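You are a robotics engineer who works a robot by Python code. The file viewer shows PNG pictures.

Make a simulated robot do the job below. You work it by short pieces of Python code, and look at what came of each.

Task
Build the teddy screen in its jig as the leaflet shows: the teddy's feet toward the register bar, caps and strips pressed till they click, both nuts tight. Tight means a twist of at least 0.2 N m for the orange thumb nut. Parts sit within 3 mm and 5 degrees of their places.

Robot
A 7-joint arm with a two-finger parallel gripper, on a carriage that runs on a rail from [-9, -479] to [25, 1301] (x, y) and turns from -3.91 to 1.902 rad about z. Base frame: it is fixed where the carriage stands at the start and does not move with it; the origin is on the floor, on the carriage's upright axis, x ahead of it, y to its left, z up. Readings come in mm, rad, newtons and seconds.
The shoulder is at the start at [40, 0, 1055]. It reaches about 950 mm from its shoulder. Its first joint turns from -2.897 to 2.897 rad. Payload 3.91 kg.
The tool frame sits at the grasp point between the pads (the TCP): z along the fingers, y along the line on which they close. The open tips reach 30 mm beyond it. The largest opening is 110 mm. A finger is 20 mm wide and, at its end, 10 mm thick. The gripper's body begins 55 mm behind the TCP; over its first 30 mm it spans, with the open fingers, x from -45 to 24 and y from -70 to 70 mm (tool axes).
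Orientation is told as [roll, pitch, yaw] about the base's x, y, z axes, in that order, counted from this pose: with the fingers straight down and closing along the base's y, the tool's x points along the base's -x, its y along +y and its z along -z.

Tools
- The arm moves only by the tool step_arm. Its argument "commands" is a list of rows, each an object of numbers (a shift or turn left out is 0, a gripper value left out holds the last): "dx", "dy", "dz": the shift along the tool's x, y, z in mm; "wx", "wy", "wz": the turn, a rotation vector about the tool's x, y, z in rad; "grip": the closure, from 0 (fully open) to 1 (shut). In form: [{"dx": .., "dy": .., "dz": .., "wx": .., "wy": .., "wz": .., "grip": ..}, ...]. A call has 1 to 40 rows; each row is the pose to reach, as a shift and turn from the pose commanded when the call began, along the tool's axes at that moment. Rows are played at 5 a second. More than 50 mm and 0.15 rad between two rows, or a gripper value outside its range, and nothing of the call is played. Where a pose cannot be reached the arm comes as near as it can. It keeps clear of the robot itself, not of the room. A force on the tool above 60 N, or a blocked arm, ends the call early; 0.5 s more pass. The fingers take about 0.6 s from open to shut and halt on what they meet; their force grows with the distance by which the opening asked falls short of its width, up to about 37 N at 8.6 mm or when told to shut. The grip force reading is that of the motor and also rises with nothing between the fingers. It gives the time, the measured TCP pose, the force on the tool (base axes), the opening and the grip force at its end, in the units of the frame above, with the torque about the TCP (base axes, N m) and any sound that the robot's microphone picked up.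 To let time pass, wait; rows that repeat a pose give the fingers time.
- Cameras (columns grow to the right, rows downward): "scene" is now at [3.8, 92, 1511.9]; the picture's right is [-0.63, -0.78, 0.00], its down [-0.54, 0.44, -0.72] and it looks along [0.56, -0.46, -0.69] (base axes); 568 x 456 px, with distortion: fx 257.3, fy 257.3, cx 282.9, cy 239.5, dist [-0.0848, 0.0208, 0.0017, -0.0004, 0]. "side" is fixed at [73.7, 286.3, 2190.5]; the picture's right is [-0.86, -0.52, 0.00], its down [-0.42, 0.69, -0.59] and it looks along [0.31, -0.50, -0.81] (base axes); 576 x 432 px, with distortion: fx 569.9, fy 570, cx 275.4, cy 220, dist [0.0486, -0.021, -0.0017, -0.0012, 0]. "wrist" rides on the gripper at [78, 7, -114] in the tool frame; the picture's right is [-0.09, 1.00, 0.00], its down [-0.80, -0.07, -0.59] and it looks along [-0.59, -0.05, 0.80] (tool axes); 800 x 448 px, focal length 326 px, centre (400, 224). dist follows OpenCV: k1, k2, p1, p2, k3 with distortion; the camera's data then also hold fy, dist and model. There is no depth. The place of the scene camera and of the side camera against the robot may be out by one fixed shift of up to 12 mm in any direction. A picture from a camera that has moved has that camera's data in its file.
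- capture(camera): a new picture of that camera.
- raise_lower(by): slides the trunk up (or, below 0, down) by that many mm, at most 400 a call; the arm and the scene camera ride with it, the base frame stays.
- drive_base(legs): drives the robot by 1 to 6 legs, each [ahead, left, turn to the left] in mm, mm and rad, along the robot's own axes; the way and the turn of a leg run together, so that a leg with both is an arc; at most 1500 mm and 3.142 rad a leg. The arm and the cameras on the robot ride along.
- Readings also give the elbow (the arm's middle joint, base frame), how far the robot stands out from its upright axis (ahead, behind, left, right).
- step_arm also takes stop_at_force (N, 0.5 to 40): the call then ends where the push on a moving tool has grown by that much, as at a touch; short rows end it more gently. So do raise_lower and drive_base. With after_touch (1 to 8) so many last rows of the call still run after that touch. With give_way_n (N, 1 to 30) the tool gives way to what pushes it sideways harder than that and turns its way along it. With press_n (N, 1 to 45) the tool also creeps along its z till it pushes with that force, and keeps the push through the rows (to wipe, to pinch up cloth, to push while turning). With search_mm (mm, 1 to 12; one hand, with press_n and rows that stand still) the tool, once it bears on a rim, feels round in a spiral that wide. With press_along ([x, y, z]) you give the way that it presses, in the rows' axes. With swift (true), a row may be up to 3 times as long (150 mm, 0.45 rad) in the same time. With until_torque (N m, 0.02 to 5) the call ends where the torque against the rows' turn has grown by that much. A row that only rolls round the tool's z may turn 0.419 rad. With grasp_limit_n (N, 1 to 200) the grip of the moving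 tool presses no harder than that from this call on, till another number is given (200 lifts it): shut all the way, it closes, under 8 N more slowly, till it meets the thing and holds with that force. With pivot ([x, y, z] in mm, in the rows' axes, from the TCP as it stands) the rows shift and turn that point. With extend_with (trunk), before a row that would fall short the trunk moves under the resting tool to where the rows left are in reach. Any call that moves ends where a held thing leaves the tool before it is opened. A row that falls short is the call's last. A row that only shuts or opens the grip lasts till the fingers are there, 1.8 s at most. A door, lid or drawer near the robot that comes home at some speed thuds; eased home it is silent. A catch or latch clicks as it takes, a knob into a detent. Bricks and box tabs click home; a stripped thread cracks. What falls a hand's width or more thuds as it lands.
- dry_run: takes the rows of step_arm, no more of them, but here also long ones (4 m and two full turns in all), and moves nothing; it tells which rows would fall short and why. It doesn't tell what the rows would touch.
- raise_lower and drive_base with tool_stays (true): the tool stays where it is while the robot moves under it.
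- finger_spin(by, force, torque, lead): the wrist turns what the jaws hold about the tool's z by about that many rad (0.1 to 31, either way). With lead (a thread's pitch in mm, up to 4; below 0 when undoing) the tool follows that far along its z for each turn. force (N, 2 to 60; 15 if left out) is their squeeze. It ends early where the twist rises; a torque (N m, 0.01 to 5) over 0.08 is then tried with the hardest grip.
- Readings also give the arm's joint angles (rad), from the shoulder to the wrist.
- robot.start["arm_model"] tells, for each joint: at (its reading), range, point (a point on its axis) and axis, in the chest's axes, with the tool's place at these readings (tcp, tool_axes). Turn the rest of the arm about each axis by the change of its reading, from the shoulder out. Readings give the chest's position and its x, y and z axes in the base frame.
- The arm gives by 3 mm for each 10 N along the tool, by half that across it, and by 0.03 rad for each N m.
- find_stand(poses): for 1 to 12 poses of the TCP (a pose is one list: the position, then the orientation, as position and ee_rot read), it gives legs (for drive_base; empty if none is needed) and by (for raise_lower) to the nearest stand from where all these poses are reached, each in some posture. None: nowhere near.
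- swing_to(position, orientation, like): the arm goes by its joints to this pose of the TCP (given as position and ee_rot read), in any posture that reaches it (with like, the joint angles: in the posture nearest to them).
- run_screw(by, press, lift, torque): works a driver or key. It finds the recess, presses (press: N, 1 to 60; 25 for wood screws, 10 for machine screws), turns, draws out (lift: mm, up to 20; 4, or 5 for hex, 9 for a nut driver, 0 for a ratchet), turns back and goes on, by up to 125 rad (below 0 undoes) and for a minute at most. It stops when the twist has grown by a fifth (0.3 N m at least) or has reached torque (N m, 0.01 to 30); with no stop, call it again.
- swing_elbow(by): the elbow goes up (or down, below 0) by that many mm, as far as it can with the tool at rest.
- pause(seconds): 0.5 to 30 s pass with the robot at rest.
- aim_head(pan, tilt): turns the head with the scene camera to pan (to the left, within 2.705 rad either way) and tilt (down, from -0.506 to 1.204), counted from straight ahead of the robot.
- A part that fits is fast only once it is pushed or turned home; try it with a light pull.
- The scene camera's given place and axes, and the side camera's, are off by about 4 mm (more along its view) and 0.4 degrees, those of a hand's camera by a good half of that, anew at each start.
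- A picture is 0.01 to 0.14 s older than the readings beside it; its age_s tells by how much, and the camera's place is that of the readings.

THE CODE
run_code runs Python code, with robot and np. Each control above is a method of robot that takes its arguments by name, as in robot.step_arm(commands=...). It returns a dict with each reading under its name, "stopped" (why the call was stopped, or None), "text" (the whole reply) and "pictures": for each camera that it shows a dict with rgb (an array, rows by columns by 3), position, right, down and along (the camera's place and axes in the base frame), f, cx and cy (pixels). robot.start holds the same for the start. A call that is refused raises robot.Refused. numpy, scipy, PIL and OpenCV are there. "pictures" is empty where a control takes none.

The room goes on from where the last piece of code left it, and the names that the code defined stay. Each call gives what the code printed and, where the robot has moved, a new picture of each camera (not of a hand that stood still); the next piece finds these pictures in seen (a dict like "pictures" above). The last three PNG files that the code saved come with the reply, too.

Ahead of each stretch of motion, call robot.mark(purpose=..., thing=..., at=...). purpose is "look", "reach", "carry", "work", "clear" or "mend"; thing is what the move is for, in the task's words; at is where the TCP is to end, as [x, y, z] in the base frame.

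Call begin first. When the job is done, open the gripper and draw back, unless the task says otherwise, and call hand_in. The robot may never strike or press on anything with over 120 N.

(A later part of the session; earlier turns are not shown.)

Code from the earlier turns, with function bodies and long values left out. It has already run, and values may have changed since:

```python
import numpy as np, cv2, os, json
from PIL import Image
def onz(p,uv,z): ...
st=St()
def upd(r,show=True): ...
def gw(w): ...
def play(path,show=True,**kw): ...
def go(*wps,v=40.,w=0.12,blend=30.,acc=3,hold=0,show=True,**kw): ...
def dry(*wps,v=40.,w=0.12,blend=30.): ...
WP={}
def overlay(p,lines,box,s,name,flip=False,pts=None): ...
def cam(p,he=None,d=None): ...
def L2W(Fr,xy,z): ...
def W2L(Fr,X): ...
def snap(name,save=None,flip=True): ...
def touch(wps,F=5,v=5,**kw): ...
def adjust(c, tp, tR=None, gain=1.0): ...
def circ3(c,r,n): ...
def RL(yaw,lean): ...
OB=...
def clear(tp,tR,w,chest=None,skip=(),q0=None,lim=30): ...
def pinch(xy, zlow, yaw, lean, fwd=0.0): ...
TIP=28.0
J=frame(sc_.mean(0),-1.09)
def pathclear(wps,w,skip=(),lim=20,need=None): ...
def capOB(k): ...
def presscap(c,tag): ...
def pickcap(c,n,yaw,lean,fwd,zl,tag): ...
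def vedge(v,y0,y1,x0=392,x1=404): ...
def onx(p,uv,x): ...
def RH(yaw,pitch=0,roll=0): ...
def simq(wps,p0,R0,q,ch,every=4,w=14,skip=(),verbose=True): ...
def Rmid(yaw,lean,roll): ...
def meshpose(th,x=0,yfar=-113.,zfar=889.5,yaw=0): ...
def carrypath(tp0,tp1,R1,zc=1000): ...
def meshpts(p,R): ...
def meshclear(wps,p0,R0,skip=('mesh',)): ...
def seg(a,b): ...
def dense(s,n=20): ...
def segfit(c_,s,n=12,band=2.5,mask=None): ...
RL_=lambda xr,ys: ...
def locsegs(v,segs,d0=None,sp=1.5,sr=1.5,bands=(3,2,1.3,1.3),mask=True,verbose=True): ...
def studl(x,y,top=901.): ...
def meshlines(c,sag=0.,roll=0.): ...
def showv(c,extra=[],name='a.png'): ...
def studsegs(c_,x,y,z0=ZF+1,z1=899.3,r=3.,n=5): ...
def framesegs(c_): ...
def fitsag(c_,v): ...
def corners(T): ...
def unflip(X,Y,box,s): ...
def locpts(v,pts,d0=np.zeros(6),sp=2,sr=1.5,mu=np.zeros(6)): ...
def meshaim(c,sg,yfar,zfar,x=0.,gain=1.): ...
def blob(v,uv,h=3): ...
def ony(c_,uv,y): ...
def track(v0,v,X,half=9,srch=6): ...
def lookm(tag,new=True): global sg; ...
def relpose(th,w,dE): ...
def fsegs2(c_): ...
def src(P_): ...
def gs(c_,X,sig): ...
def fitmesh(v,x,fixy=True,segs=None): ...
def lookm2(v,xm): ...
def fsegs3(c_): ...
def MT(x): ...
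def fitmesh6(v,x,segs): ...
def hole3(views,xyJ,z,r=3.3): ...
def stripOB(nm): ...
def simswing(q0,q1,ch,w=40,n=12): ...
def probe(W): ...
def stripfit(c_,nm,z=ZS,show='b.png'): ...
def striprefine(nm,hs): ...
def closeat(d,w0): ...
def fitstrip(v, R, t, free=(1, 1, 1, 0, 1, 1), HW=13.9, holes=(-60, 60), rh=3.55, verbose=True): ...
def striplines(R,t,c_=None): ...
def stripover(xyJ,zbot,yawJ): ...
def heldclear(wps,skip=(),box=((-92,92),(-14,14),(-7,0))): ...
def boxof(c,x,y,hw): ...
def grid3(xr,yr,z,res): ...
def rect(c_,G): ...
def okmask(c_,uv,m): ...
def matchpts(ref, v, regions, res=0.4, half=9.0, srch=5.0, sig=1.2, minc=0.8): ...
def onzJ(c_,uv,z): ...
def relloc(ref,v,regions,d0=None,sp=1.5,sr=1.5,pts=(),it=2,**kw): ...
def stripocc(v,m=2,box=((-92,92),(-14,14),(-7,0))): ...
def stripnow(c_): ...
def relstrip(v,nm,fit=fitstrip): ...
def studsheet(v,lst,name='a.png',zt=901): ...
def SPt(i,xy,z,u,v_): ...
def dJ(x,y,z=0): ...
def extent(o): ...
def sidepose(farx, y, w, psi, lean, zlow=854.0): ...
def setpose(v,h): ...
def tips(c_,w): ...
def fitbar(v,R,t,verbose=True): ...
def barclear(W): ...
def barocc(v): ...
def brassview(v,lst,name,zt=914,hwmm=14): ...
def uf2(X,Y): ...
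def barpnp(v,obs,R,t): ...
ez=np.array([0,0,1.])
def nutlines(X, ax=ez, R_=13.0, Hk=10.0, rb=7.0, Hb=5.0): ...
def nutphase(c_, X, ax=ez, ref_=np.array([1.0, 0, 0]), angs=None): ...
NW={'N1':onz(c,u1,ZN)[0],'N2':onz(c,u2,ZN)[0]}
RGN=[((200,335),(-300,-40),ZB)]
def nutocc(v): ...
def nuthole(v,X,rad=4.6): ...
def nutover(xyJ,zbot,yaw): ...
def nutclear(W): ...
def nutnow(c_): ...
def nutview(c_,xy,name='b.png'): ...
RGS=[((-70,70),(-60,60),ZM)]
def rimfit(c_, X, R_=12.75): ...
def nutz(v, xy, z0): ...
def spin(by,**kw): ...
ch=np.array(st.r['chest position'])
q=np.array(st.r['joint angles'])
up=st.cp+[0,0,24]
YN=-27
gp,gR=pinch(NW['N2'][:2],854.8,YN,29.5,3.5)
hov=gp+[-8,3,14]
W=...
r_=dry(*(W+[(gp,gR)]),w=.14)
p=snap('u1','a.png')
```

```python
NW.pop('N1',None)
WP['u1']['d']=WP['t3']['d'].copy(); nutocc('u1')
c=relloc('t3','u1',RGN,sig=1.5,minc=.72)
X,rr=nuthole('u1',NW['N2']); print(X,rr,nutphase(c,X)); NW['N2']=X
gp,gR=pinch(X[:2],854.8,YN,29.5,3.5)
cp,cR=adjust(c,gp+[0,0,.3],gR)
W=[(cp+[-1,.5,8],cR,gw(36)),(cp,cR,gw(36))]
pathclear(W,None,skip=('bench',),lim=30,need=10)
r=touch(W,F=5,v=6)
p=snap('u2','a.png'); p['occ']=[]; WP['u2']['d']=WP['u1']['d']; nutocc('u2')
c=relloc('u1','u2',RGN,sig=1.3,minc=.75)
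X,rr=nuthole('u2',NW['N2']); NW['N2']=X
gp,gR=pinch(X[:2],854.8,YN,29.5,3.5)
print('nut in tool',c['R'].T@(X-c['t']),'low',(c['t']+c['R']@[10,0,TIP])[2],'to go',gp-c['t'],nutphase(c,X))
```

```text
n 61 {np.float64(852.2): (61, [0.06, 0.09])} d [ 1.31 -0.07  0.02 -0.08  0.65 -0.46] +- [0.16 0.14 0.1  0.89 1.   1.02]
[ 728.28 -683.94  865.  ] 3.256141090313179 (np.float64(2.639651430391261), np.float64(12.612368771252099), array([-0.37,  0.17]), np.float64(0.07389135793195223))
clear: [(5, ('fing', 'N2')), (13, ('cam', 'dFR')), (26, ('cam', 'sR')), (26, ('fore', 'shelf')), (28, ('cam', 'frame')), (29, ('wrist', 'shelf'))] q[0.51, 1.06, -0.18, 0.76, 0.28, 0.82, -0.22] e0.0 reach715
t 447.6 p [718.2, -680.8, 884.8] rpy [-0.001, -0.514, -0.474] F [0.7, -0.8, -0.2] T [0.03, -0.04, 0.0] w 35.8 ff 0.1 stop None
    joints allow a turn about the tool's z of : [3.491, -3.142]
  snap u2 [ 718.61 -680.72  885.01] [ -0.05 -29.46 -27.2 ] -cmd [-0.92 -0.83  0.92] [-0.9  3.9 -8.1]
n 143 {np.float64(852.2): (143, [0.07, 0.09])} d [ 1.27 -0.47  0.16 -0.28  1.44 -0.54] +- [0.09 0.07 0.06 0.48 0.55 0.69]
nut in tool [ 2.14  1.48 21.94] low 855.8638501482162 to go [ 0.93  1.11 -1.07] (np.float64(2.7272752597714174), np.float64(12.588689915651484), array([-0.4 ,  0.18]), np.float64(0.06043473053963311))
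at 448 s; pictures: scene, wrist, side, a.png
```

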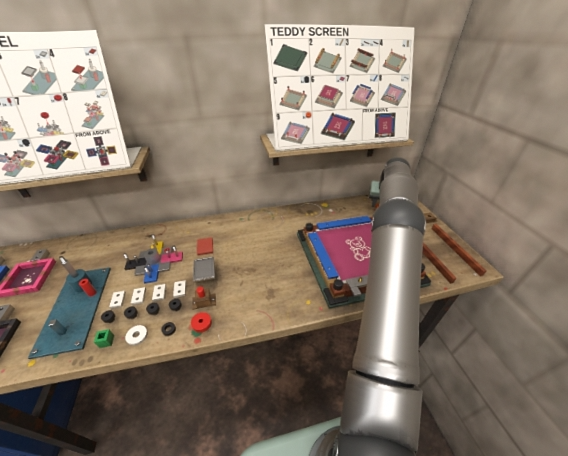

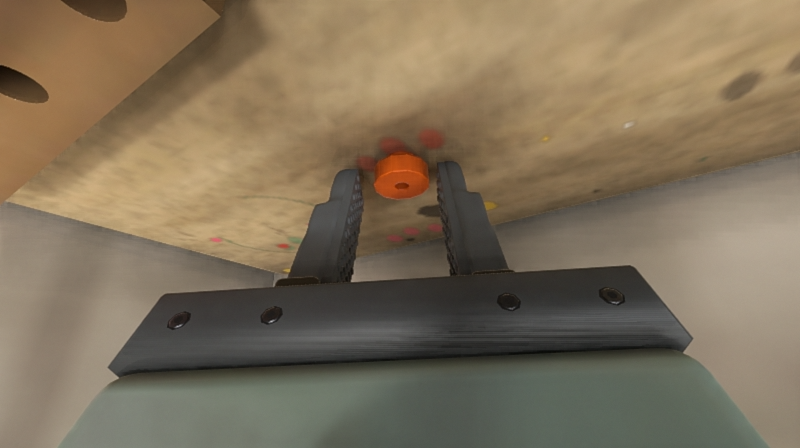

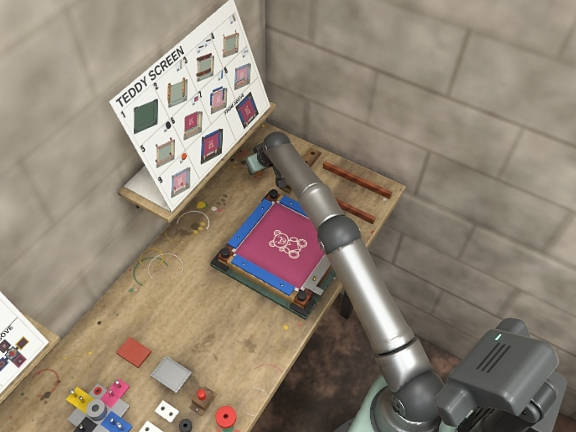

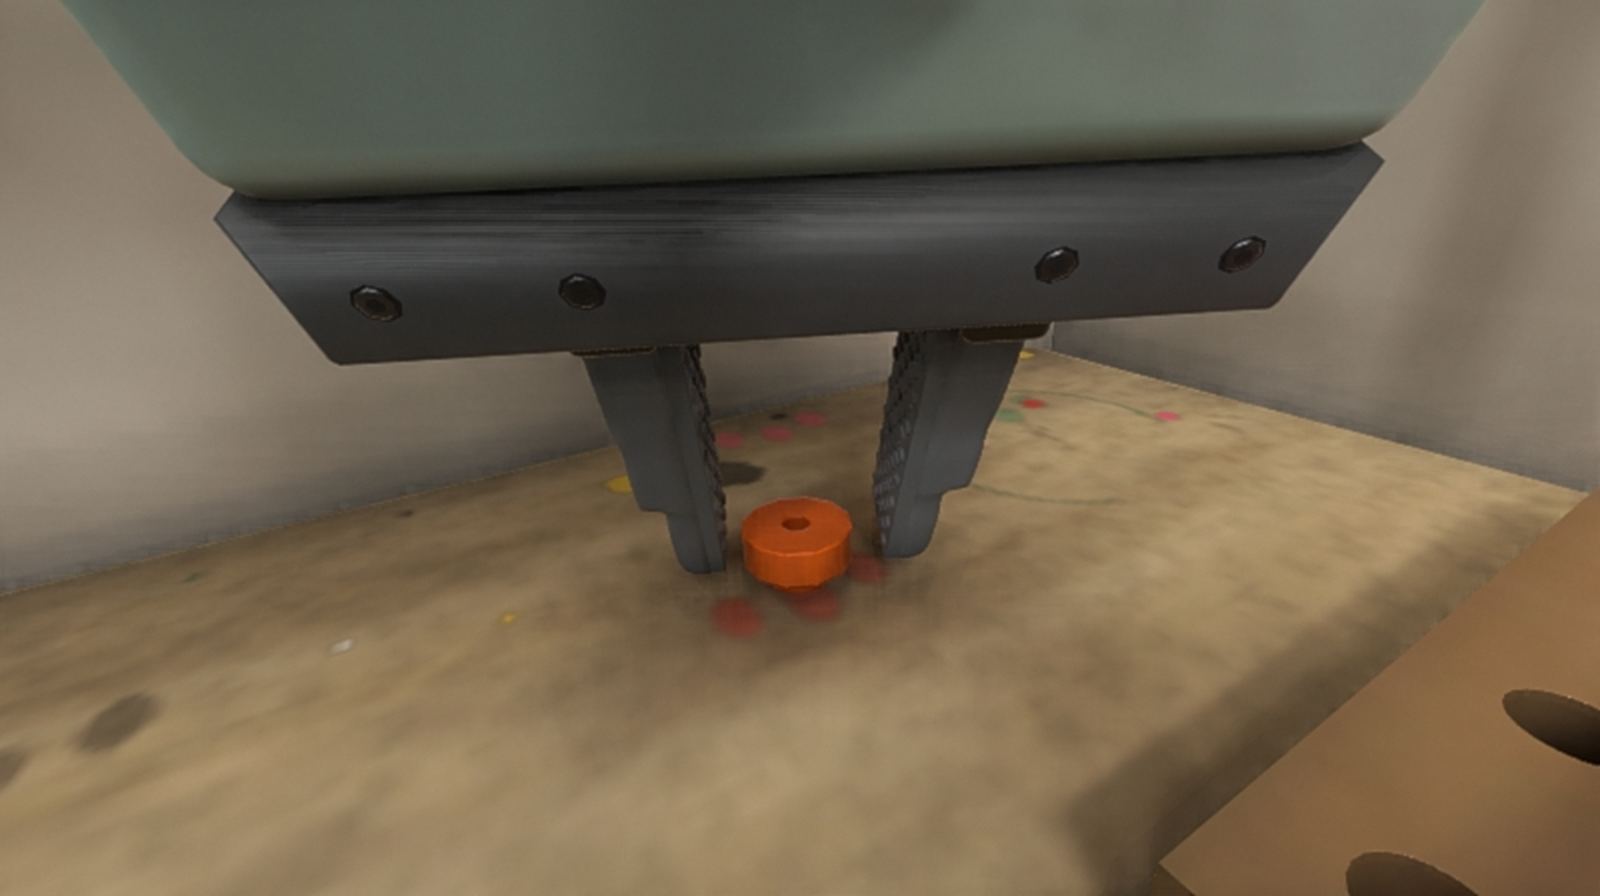

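```python
cp=st.cp+np.array([.3,.4,-.7])
r=play([(cp,st.cR,gw(31)),(cp,st.cR,gw(27)),(cp,st.cR,gw(22)),(cp,st.cR,1.0),(cp,st.cR,1.0)])
p=snap('u3'); p['occ']=[]; WP['u3']['d']=WP['u2']['d']; nutocc('u3')
c=relloc('u2','u3',RGN,sig=1.3,minc=.75)
X,rr=nuthole('u3',NW['N2']); Nt=c['R'].T@(X-c['t']); Na=c['R'].T@ez
print('nut',X,rr,'in tool',Nt,Na,'low',(c['t']+c['R']@[10,0,TIP])[2])
overlay(c,nutlines(X,Hk=8,Hb=4.8,rb=8.5),(330,130,470,220),8,'b.png',flip=True)
OB.pop('N2',None)
Y0=-85
W=[nutover((224,-197),866,YN),nutover((185,-172),922,YN),nutover((115,-120),931,-38),nutover((0,-25),931,-72),nutover((-105,50),929,Y0),nutover((-120,60),925,Y0)]
q=np.array(st.r['joint angles']); ch=np.array(st.r['chest position'])
qe=simq(W,st.cp,st.cR,q,ch,every=2,w=24); nutclear(W); pathclear(W,24,lim=35,skip=('bench',))
r_=dry(*(W+[nutover((-120,60),904,Y0),(L2W(J,(-120,60),936),RL(Y0,0))])); probe(W)
```

```text
t 449.4 p [721.0, -682.2, 883.8] rpy [0.003, -0.511, -0.472] F [0.0, -0.8, 0.0] T [-0.02, -0.03, -0.02] w 24.7 ff 36.8 stop None
    mean force : [-0.1, -0.25, 0.05]
    joints allow a turn about the tool's z of : [3.491, -3.142]
   meas-cmd [ 1.17 -2.71  0.41] [0.0034, 0.0052, -0.0035] q [0.513, 1.068, -0.171, 0.742, 0.269, 0.84, -0.22] elbow [333.2, -430.6, 1107.7] chest [-5.0, -250.4, 957.2]
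  snap u3 [ 719.87 -681.91  883.35] [  0.31 -29.27 -27.05] -cmd [ 0.04 -2.42 -0.04] [ 5.4  4.3 -2.5]
n 135 {np.float64(852.2): (135, [0.05, 0.07])} d [ 1.18  0.17  0.09 -0.59 -0.47 -0.43] +- [0.1  0.06 0.06 0.49 0.59 0.66]
nut [ 727.9  -685.15  865.  ] 3.1492797028735993 in tool [ 2.36 -0.02 19.82] [-0.49  0.   -0.87] low 854.1319782535747
0 [ 715. -677.  895.] [ 0.51  1.03 -0.17  0.79  0.26  0.83 -0.22] 0.0 elb [ 333. -424. 1122.]
2 [ 681. -654.  943.] [ 0.49  0.83 -0.17  1.03  0.26  0.79 -0.23] 0.0 elb [ 302. -400. 1185.]
4 [ 624. -610.  960.] [ 0.41  0.61 -0.2   1.39  0.13  0.65 -0.01] 0.0 elb [ 259. -355. 1248.]
6 [ 577. -568.  962.] [ 0.29  0.46 -0.24  1.63 -0.1   0.58  0.41] 0.0 elb [ 225. -318. 1281.]
8 [ 534. -529.  962.] [ 0.17  0.36 -0.28  1.79 -0.34  0.61  0.89] 0.0 elb [ 197. -290. 1301.]
10 [ 488. -489.  962.] [ 0.07  0.26 -0.3   1.93 -0.51  0.71  1.29] 0.0 elb [ 166. -270. 1315.]
12 [ 427. -443.  961.] [-0.04  0.12 -0.3   2.12 -0.63  0.79  1.58] 0.0 elb [ 115. -258. 1330.]
14 [ 389. -414.  958.] [-0.11  0.03 -0.29  2.23 -0.67  0.85  1.74] 0.0 elb [  82. -256. 1336.]
15 [ 381. -409.  956.] [-0.12  0.01 -0.29  2.26 -0.68  0.85  1.76] 0.0 elb [  76. -256. 1337.]
 margin [2.35 1.03 2.26 0.31 2.19 1.16 1.24] [(13, ('fing', 'bench')), (15, ('fing', 'studs')), (21, ('fing', 'dFR')), (24, ('cam', 'dFR'))]
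nut [(12, 'studs'), (18, 'dFR'), (24, 'bar'), (29, 'sR'), (30, 'frame')]
clear: [(15, ('fing', 'studs')), (21, ('fing', 'dFR')), (24, ('cam', 'dFR')), (25, ('fore', 'shelf')), (26, ('fing', 'bar')), (28, ('wrist', 'shelf')), (31, ('fing', 'sB'))] q[-0.12, 0.01, -0.29, 2.26, -0.68, 0.85, 1.76] e0.0 reach385
21 every row is in reach
['every row is in reach', 'every row is in reach']
at 449 s; pictures: scene, wrist, side, b.png
```

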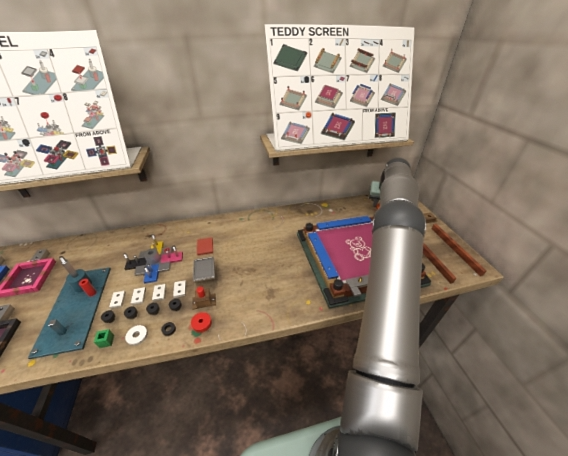

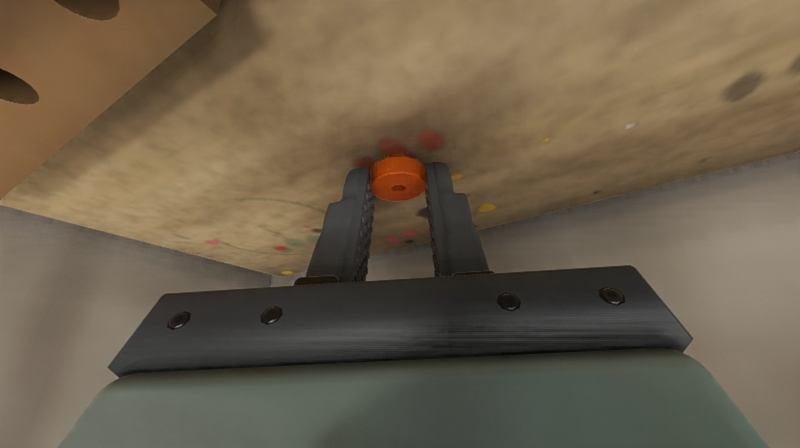

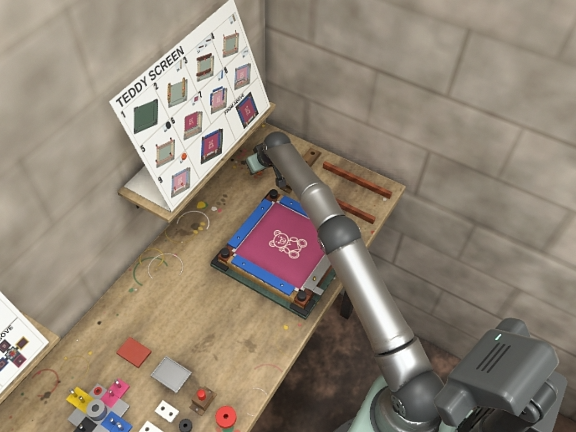

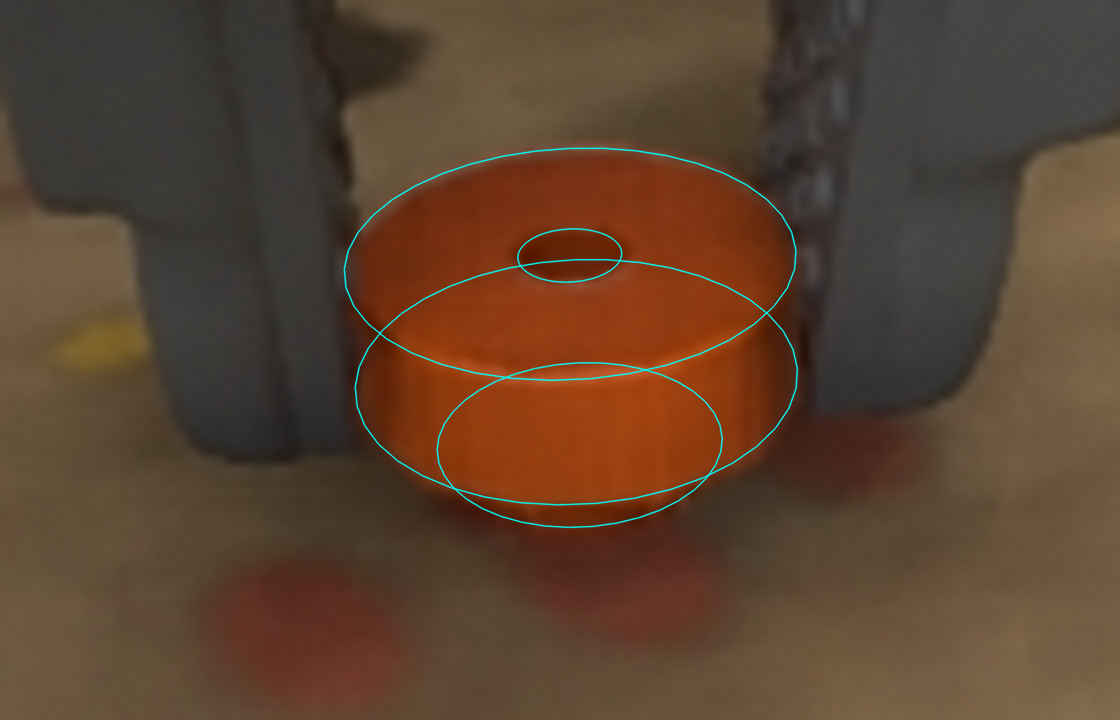

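```python
fin,_=nutover((-120,60),905,Y0)
robot.mark(purpose='carry',thing='orange thumb nut',at=fin.round(1).tolist())
r=go(*W,v=36,w=.11,blend=25,hold=1)
NOCC=[np.array([Nt+[x,y,z] for x in(-14,20) for y in(-15,15) for z in(-10,18)])]
p=snap('u4','a.png'); p['occ']=NOCC
c=relloc('q4','u4',RGS,d0=[1,-1.8,-1.1,0,0,0],sp=2,sr=2,sig=1.8); nutnow(c)
TG=np.array([-119.7,60.])
Ls=nutlines(c['t']+c['R']@Nt,c['R']@Na,Hk=8,Hb=4.8,rb=8.5)+[dense(s) for s,n in studsegs(c,*TG,900,911.6)]+[np.array(circ3(L2W(J,TG,z),r_,ez)) for z,r_ in((912.7,1.8),(900,3))]
a=overlay(c,Ls,(355,95,445,205),8,None,flip=True); b=overlay(c,[],(355,95,445,205),8,None,flip=True)
Image.fromarray(np.hstack([a,b])).save('b.png')
```

```text
t 453.2 p [380.0, -411.3, 957.7] rpy [0.002, -0.51, -1.486] F [-0.8, 0.5, -0.9] T [-0.01, 0.02, 0.0] w 24.7 ff 36.9 stop None
    joints allow a turn about the tool's z of : [2.967, -4.712]
   meas-cmd [-1.07 -2.64  1.46] [0.0014, 0.0028, -0.0015] q [-1.152, 0.026, -1.339, 2.257, -0.644, 0.84, 1.726] elbow [77.6, -250.7, 1335.6] chest [-5.1, -250.5, 957.5]
  snap u4 [ 380.07 -410.81  957.49] [  0.09 -29.2  -85.12] -cmd [-1.   -2.15  1.25] [ 1.7  3.2 -1.3]
n 93 {np.float64(892.8): (93, [0.03, 0.03])} d [ 0.09 -3.29 -1.31  1.21 -1.47  3.91] +- [0.11 0.19 0.17 0.64 0.69 0.92]
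nut bottom [-120.84   54.64] 924.91 tilt [ 1.7 -2.9]
at 453 s; pictures: scene, wrist, side, a.png, b.png
```

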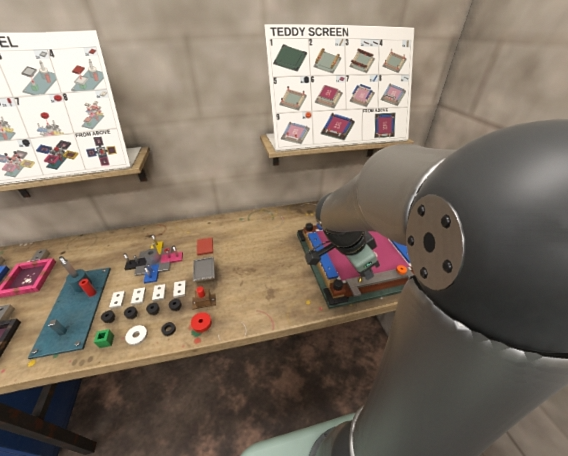

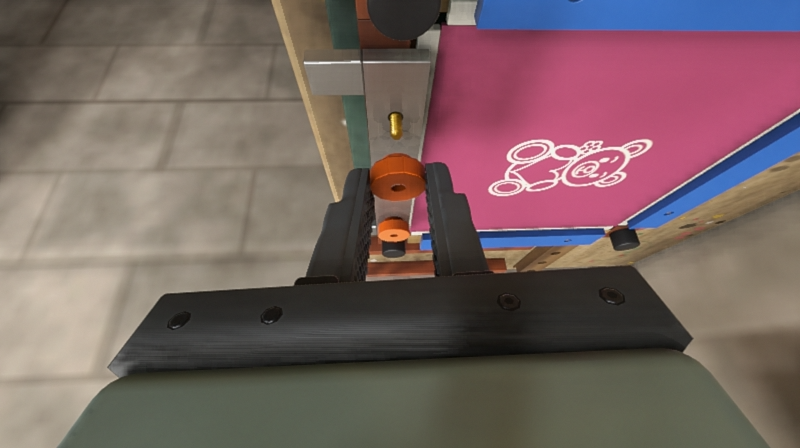

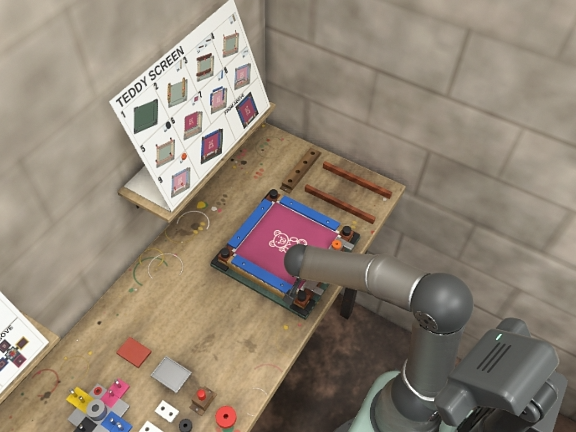

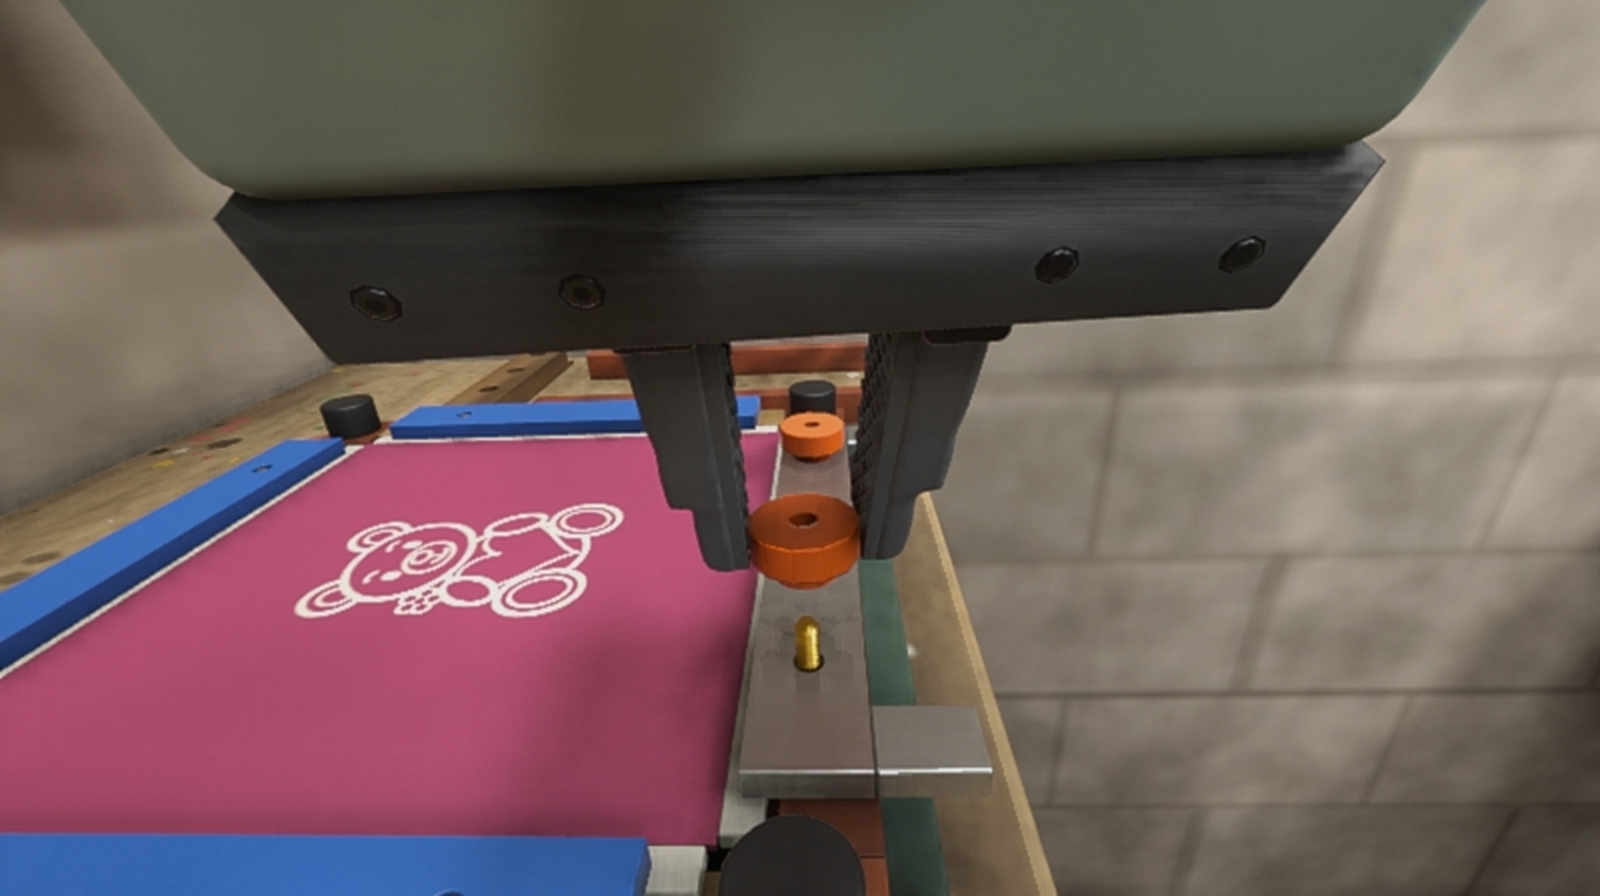

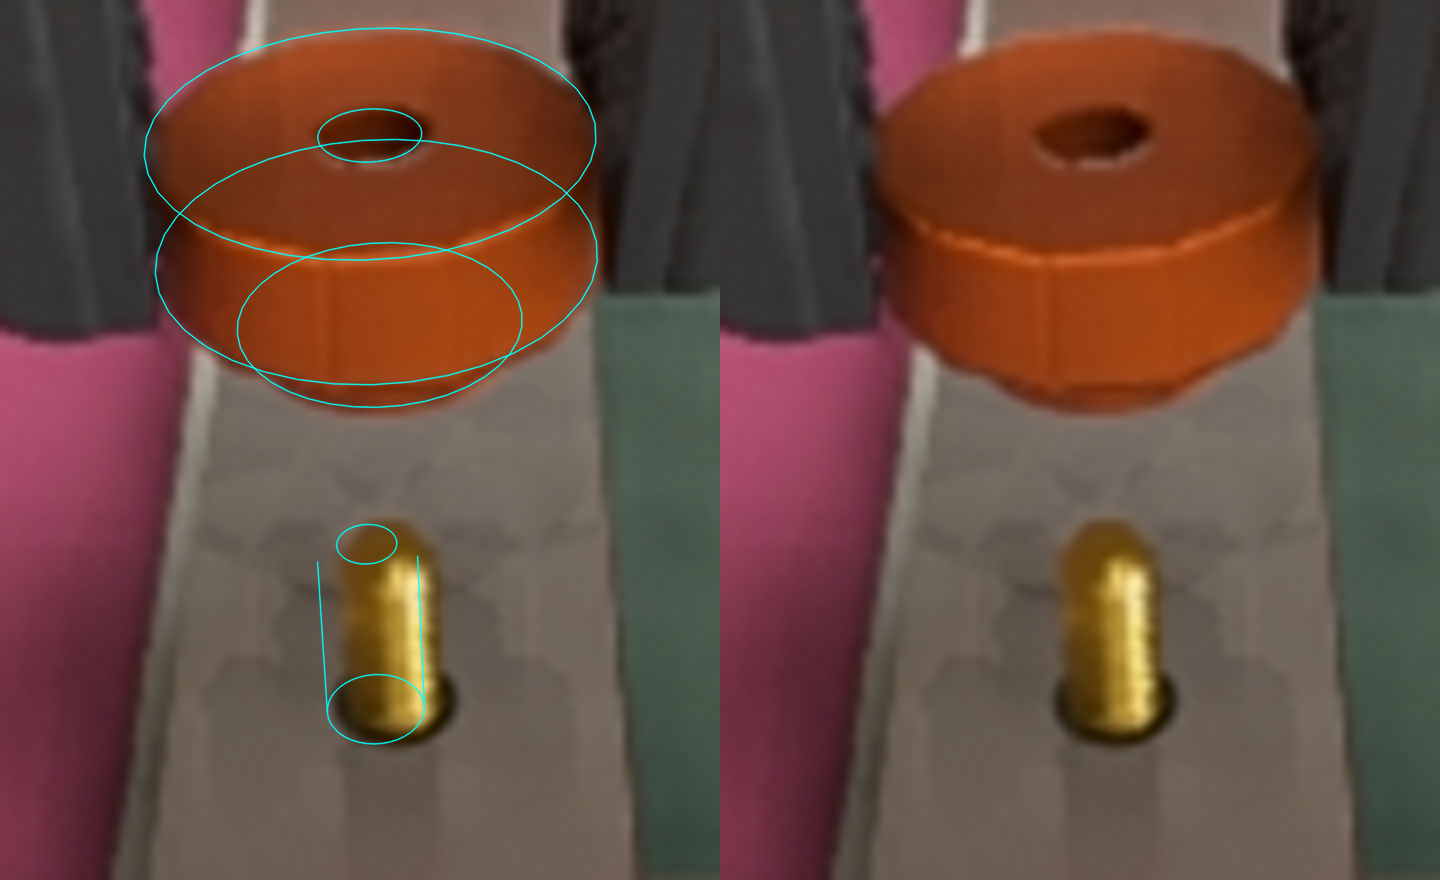

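```python
box=(355,95,445,205)
a_=W2L(J,onz(c,unflip(388,540,box,8),912.7))[0]; b_=W2L(J,onz(c,unflip(395,703,box,8),900))[0]; print(a_,b_)
TG=(a_+b_)/2; Nt=Nt+[0,-.2,0]
# first nut: height of its top by the ray through its hole
print(nutz('u4',np.array([-119.7-.3,-59.6]),913.2))
tp,tR=nutover(TG,916,Y0); cp,cR=adjust(c,tp,tR); print(cp-st.cp)
cp=st.cp+(cp-st.cp)*[.8,.8,1]
r=go((cp,cR),v=8,acc=1,hold=1)
p=snap('u5'); p['occ']=NOCC
c=relloc('u4','u5',RGS,sig=1.4); b=nutnow(c); print(TG-W2L(J,b))
nutview(c,TG)
```

```text
[-120.99   59.71] [-120.91   59.57]
(np.float64(914.45), array([-0.38, -0.01]))
[ 0.15  5.11 -8.93]
t 453.8 p [381.4, -405.8, 948.6] rpy [0.008, -0.515, -1.497] F [-0.1, 0.6, 0.0] T [-0.04, -0.02, -0.01] w 24.7 ff 36.4 stop None
    joints allow a turn about the tool's z of : [2.967, -4.712]
   meas-cmd [ 0.21 -1.23  1.29] [-0.0003, -0.0011, -0.0069] q [-1.124, 0.086, -1.328, 2.271, -0.595, 0.785, 1.709] elbow [86.3, -229.1, 1335.8] chest [-4.9, -250.3, 957.5]
  snap u5 [ 381.43 -406.4   948.18] [  0.49 -29.48 -85.77] -cmd [ 0.24 -1.83  0.87] [ 0.1 -1.5 -6.6]
n 111 {np.float64(892.8): (111, [0.02, 0.03])} d [ 0.   -3.61 -1.43  2.79 -1.6   3.93] +- [0.08 0.16 0.13 0.47 0.47 0.65]
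nut bottom [-119.7    58.64] 915.51 tilt [-4.9 -0.1]
[-1.25  1.  ]
at 454 s; pictures: scene, wrist, side, b.png
```

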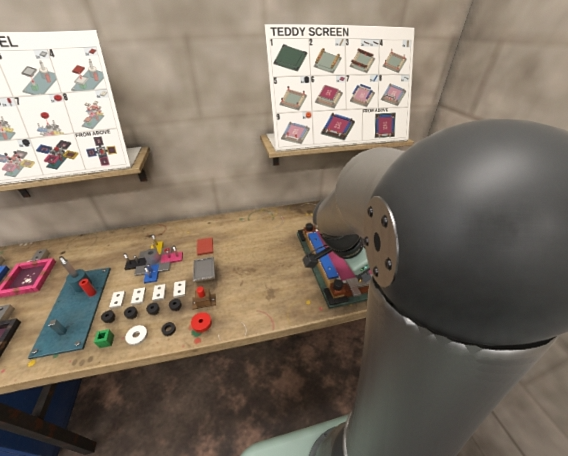

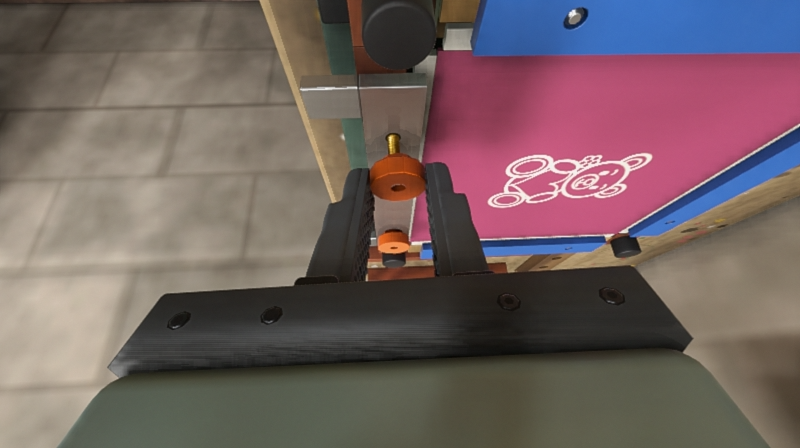

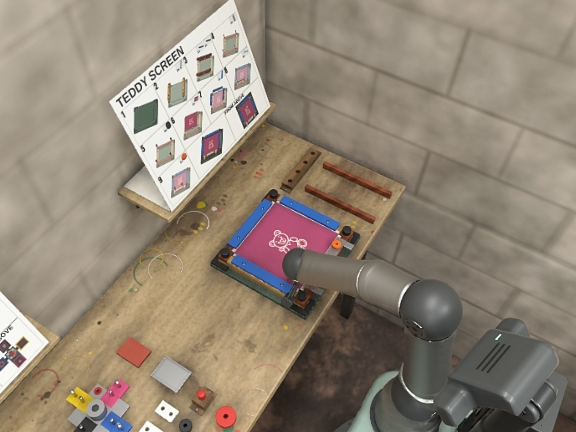

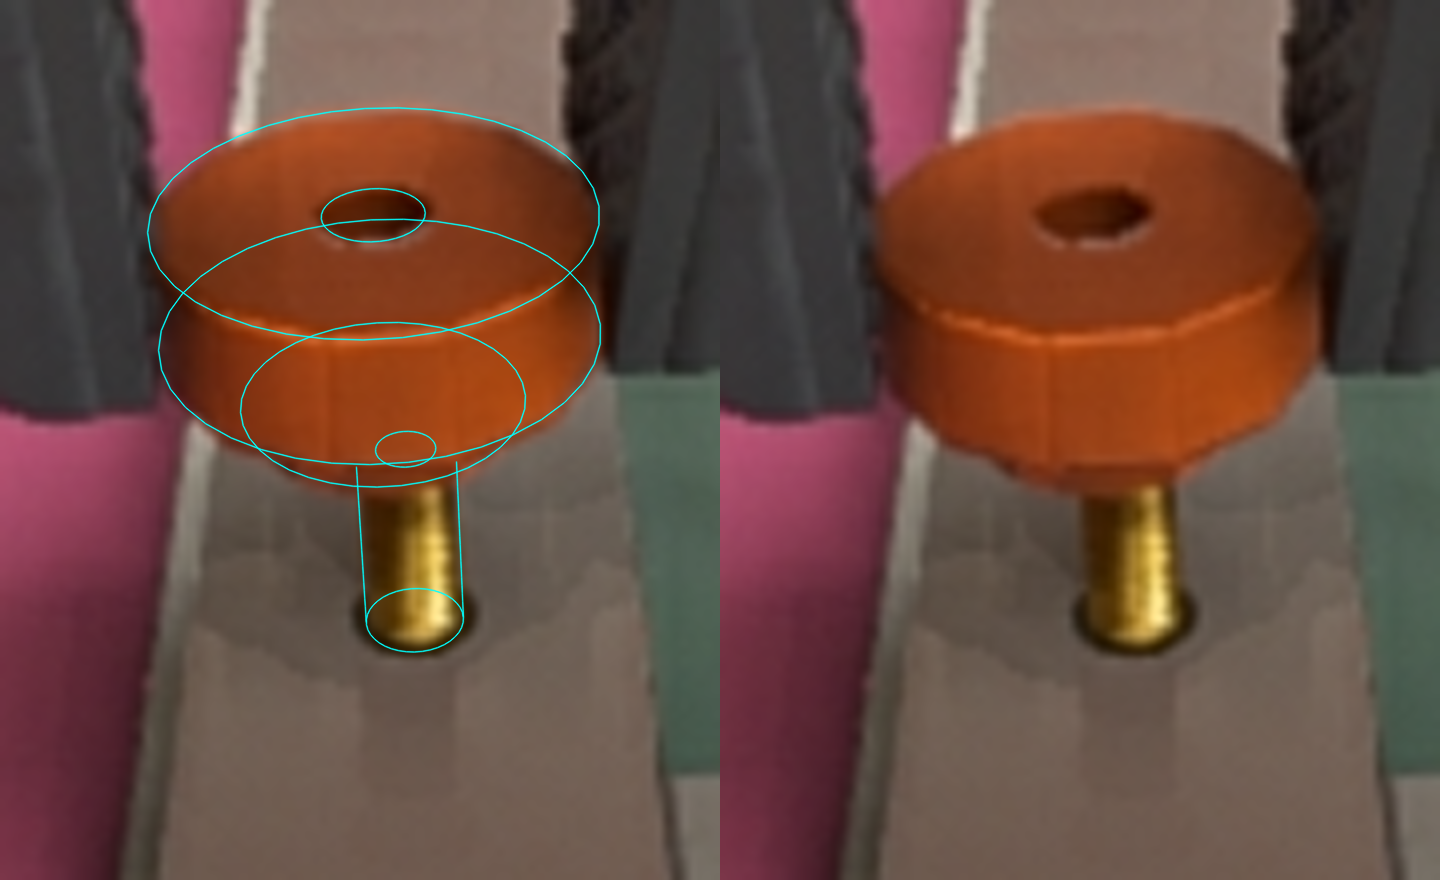

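```python
r=go((st.cp+dJ(-1.1,.6,-1.2),None),v=5,acc=1,hold=1)
p=snap('u6'); p['occ']=NOCC
c=relloc('u5','u6',RGS,sig=1.4); b=nutnow(c); e=TG-W2L(J,b); print(e)
if np.linalg.norm(e)<1.3:
    cp=st.cp+dJ(*(e*.7))
    r=touch([(cp-[0,0,.6],None),(cp-[0,0,14],None)],F=5,v=2.2)
    p=snap('u7','a.png'); p['occ']=NOCC; c=relloc('u6','u7',RGS,sig=1.4); b=nutnow(c); print(r.get('heard'),TG-W2L(J,b))
nutview(c,TG)
```

```text
t 454.3 p [380.4, -407.2, 947.3] rpy [0.009, -0.512, -1.498] F [0.3, 0.1, 0.6] T [0.01, 0.01, -0.02] w 24.7 ff 36.9 stop None
    joints allow a turn about the tool's z of : [2.967, -4.712]
   meas-cmd [ 0.3  -3.25  1.19] [0.0027, -0.0017, -0.0074] q [-1.127, 0.082, -1.33, 2.276, -0.599, 0.784, 1.714] elbow [86.0, -230.3, 1333.9] chest [-5.0, -250.4, 957.5]
  snap u6 [ 380.04 -406.75  947.04] [  0.53 -29.36 -85.79] -cmd [-0.06 -2.8   0.94] [ 2.4 -1.9 -6.7]
n 113 {np.float64(892.8): (113, [0.02, 0.04])} d [ 0.24 -2.99 -1.26  1.31 -1.01  3.73] +- [0.08 0.16 0.13 0.49 0.49 0.67]
nut bottom [-120.87   58.91] 914.54 tilt [-4.6 -0.8]
[-0.08  0.73]
t 455.4 p [381.2, -404.8, 945.4] rpy [0.011, -0.512, -1.498] F [-0.7, -0.1, 0.6] T [-0.02, -0.01, -0.01] w 24.7 ff 36.6 stop stopped in row 3: the force on the tool changed by as much as was asked; the commanded pose now lies on the row's line, as far along as the tool got
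    joints allow a turn about the tool's z of : [2.967, -4.712]
    stopped in row 3 : the force on the tool changed by as much as was asked; the commanded pose now lies on the row's line, as far along as the tool got
  snap u7 [ 380.73 -404.86  945.12] [  0.58 -29.35 -85.82] -cmd [-0.47 -0.06 -0.28] [ 2.6 -2.7 -6.6]
n 110 {np.float64(892.8): (110, [0.02, 0.03])} d [-0.1  -3.82 -1.16  1.11 -0.37  3.96] +- [0.08 0.16 0.13 0.46 0.47 0.66]
nut bottom [-120.54   59.98] 912.71 tilt [-4.8 -0.8]
None [-0.41 -0.34]
at 455 s; pictures: scene, wrist, side, a.png, b.png
```

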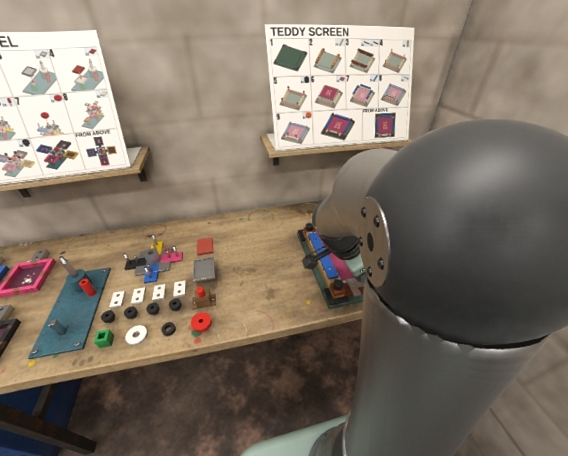

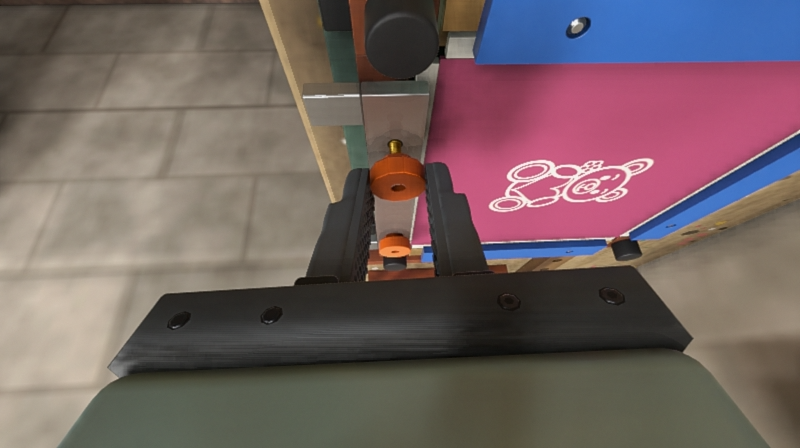

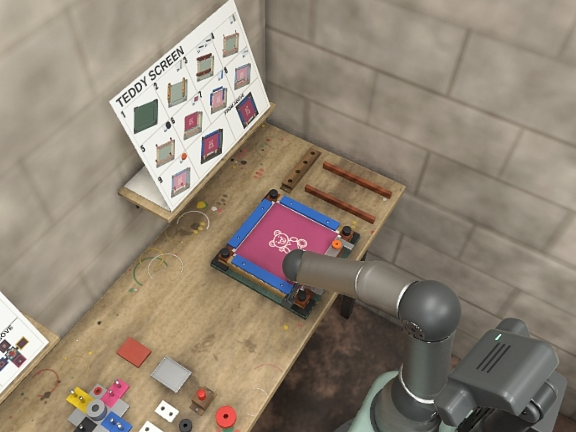

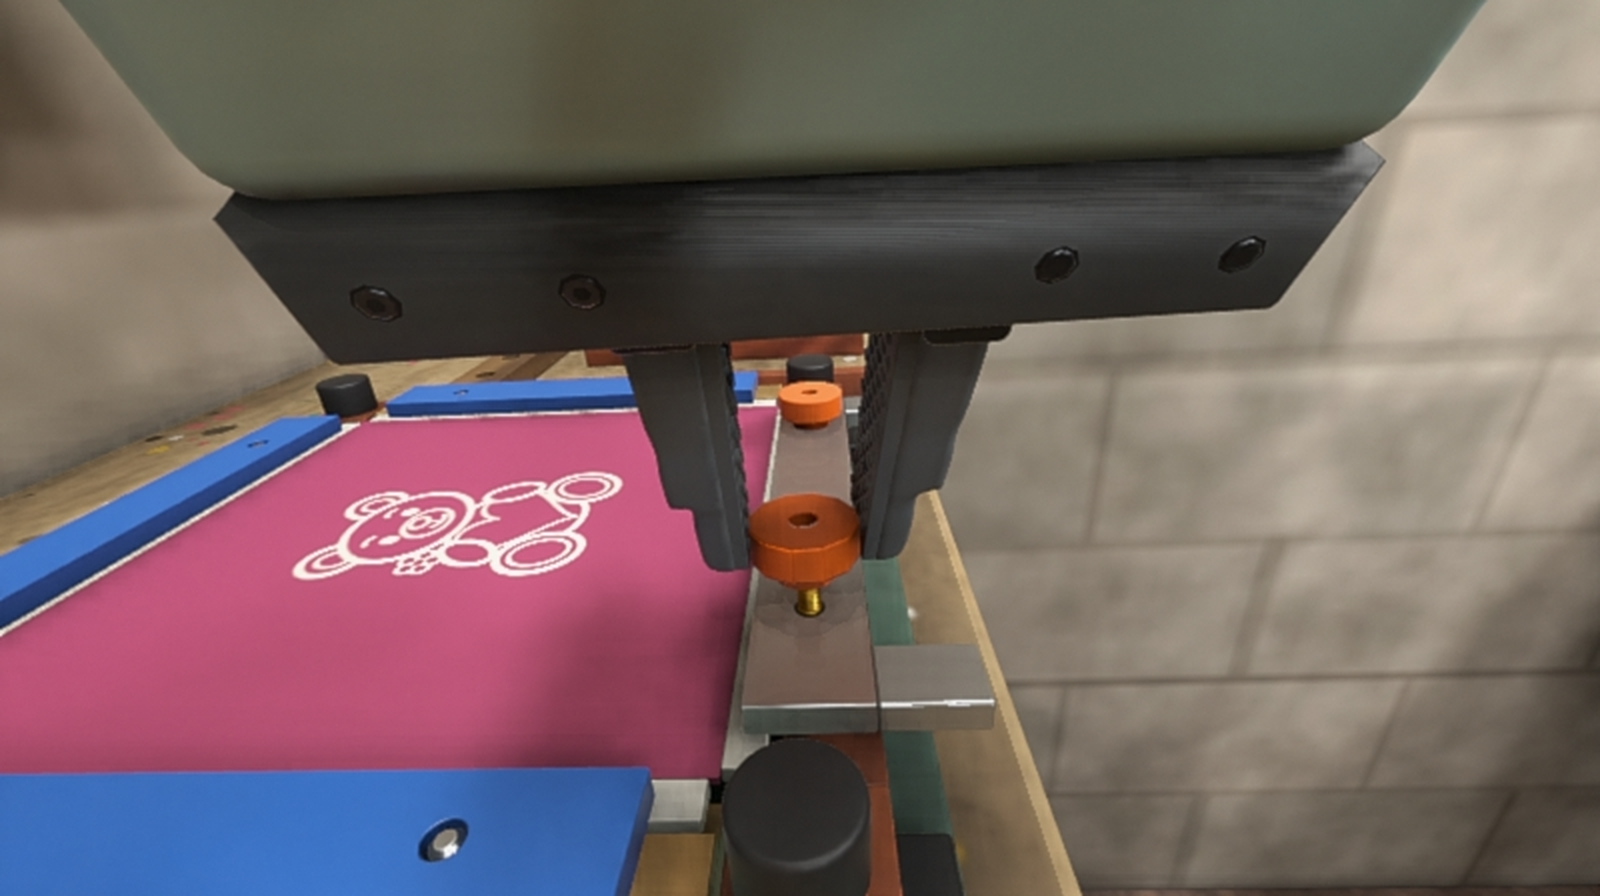

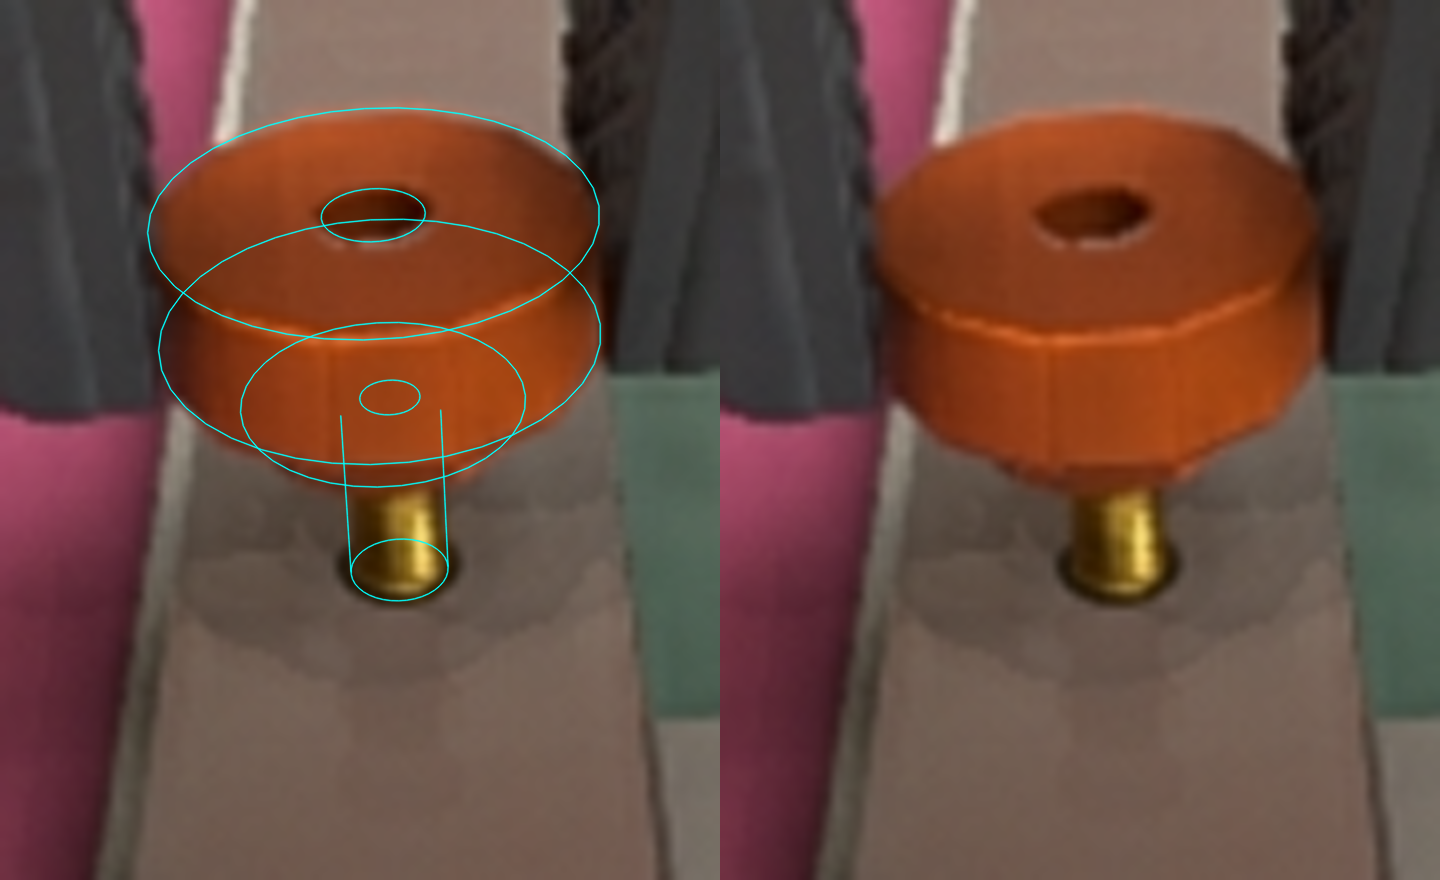

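```python
cp=st.cp+dJ(-.5,-.9)
r=touch([(cp,None),(cp-[0,0,11],None)],F=5,v=2)
p=snap('u8'); p['occ']=NOCC; c=relloc('u7','u8',RGS,sig=1.4); b=nutnow(c); print(r.get('heard'),TG-W2L(J,b))
nutview(c,TG)
```

```text
t 456.4 p [381.1, -404.9, 945.4] rpy [0.009, -0.512, -1.498] F [0.6, 0.3, 1.5] T [0.02, -0.02, 0.0] w 24.7 ff 36.3 stop stopped in row 3: the force on the tool changed by as much as was asked; the commanded pose now lies on the row's line, as far along as the tool got
    joints allow a turn about the tool's z of : [2.967, -4.712]
    stopped in row 3 : the force on the tool changed by as much as was asked; the commanded pose now lies on the row's line, as far along as the tool got
  snap u8 [ 380.54 -405.25  945.15] [  0.53 -29.38 -85.82] -cmd [-0.56 -0.35 -0.25] [ 2.  -2.  -7.1]
n 111 {np.float64(892.8): (111, [0.01, 0.02])} d [ 0.   -3.61 -1.2   1.69 -1.03  4.65] +- [0.08 0.16 0.13 0.45 0.46 0.66]
nut bottom [-120.61   59.8 ] 912.71 tilt [-4.8 -0.8]
None [-0.34 -0.16]
at 456 s; pictures: scene, wrist, side, b.png
```

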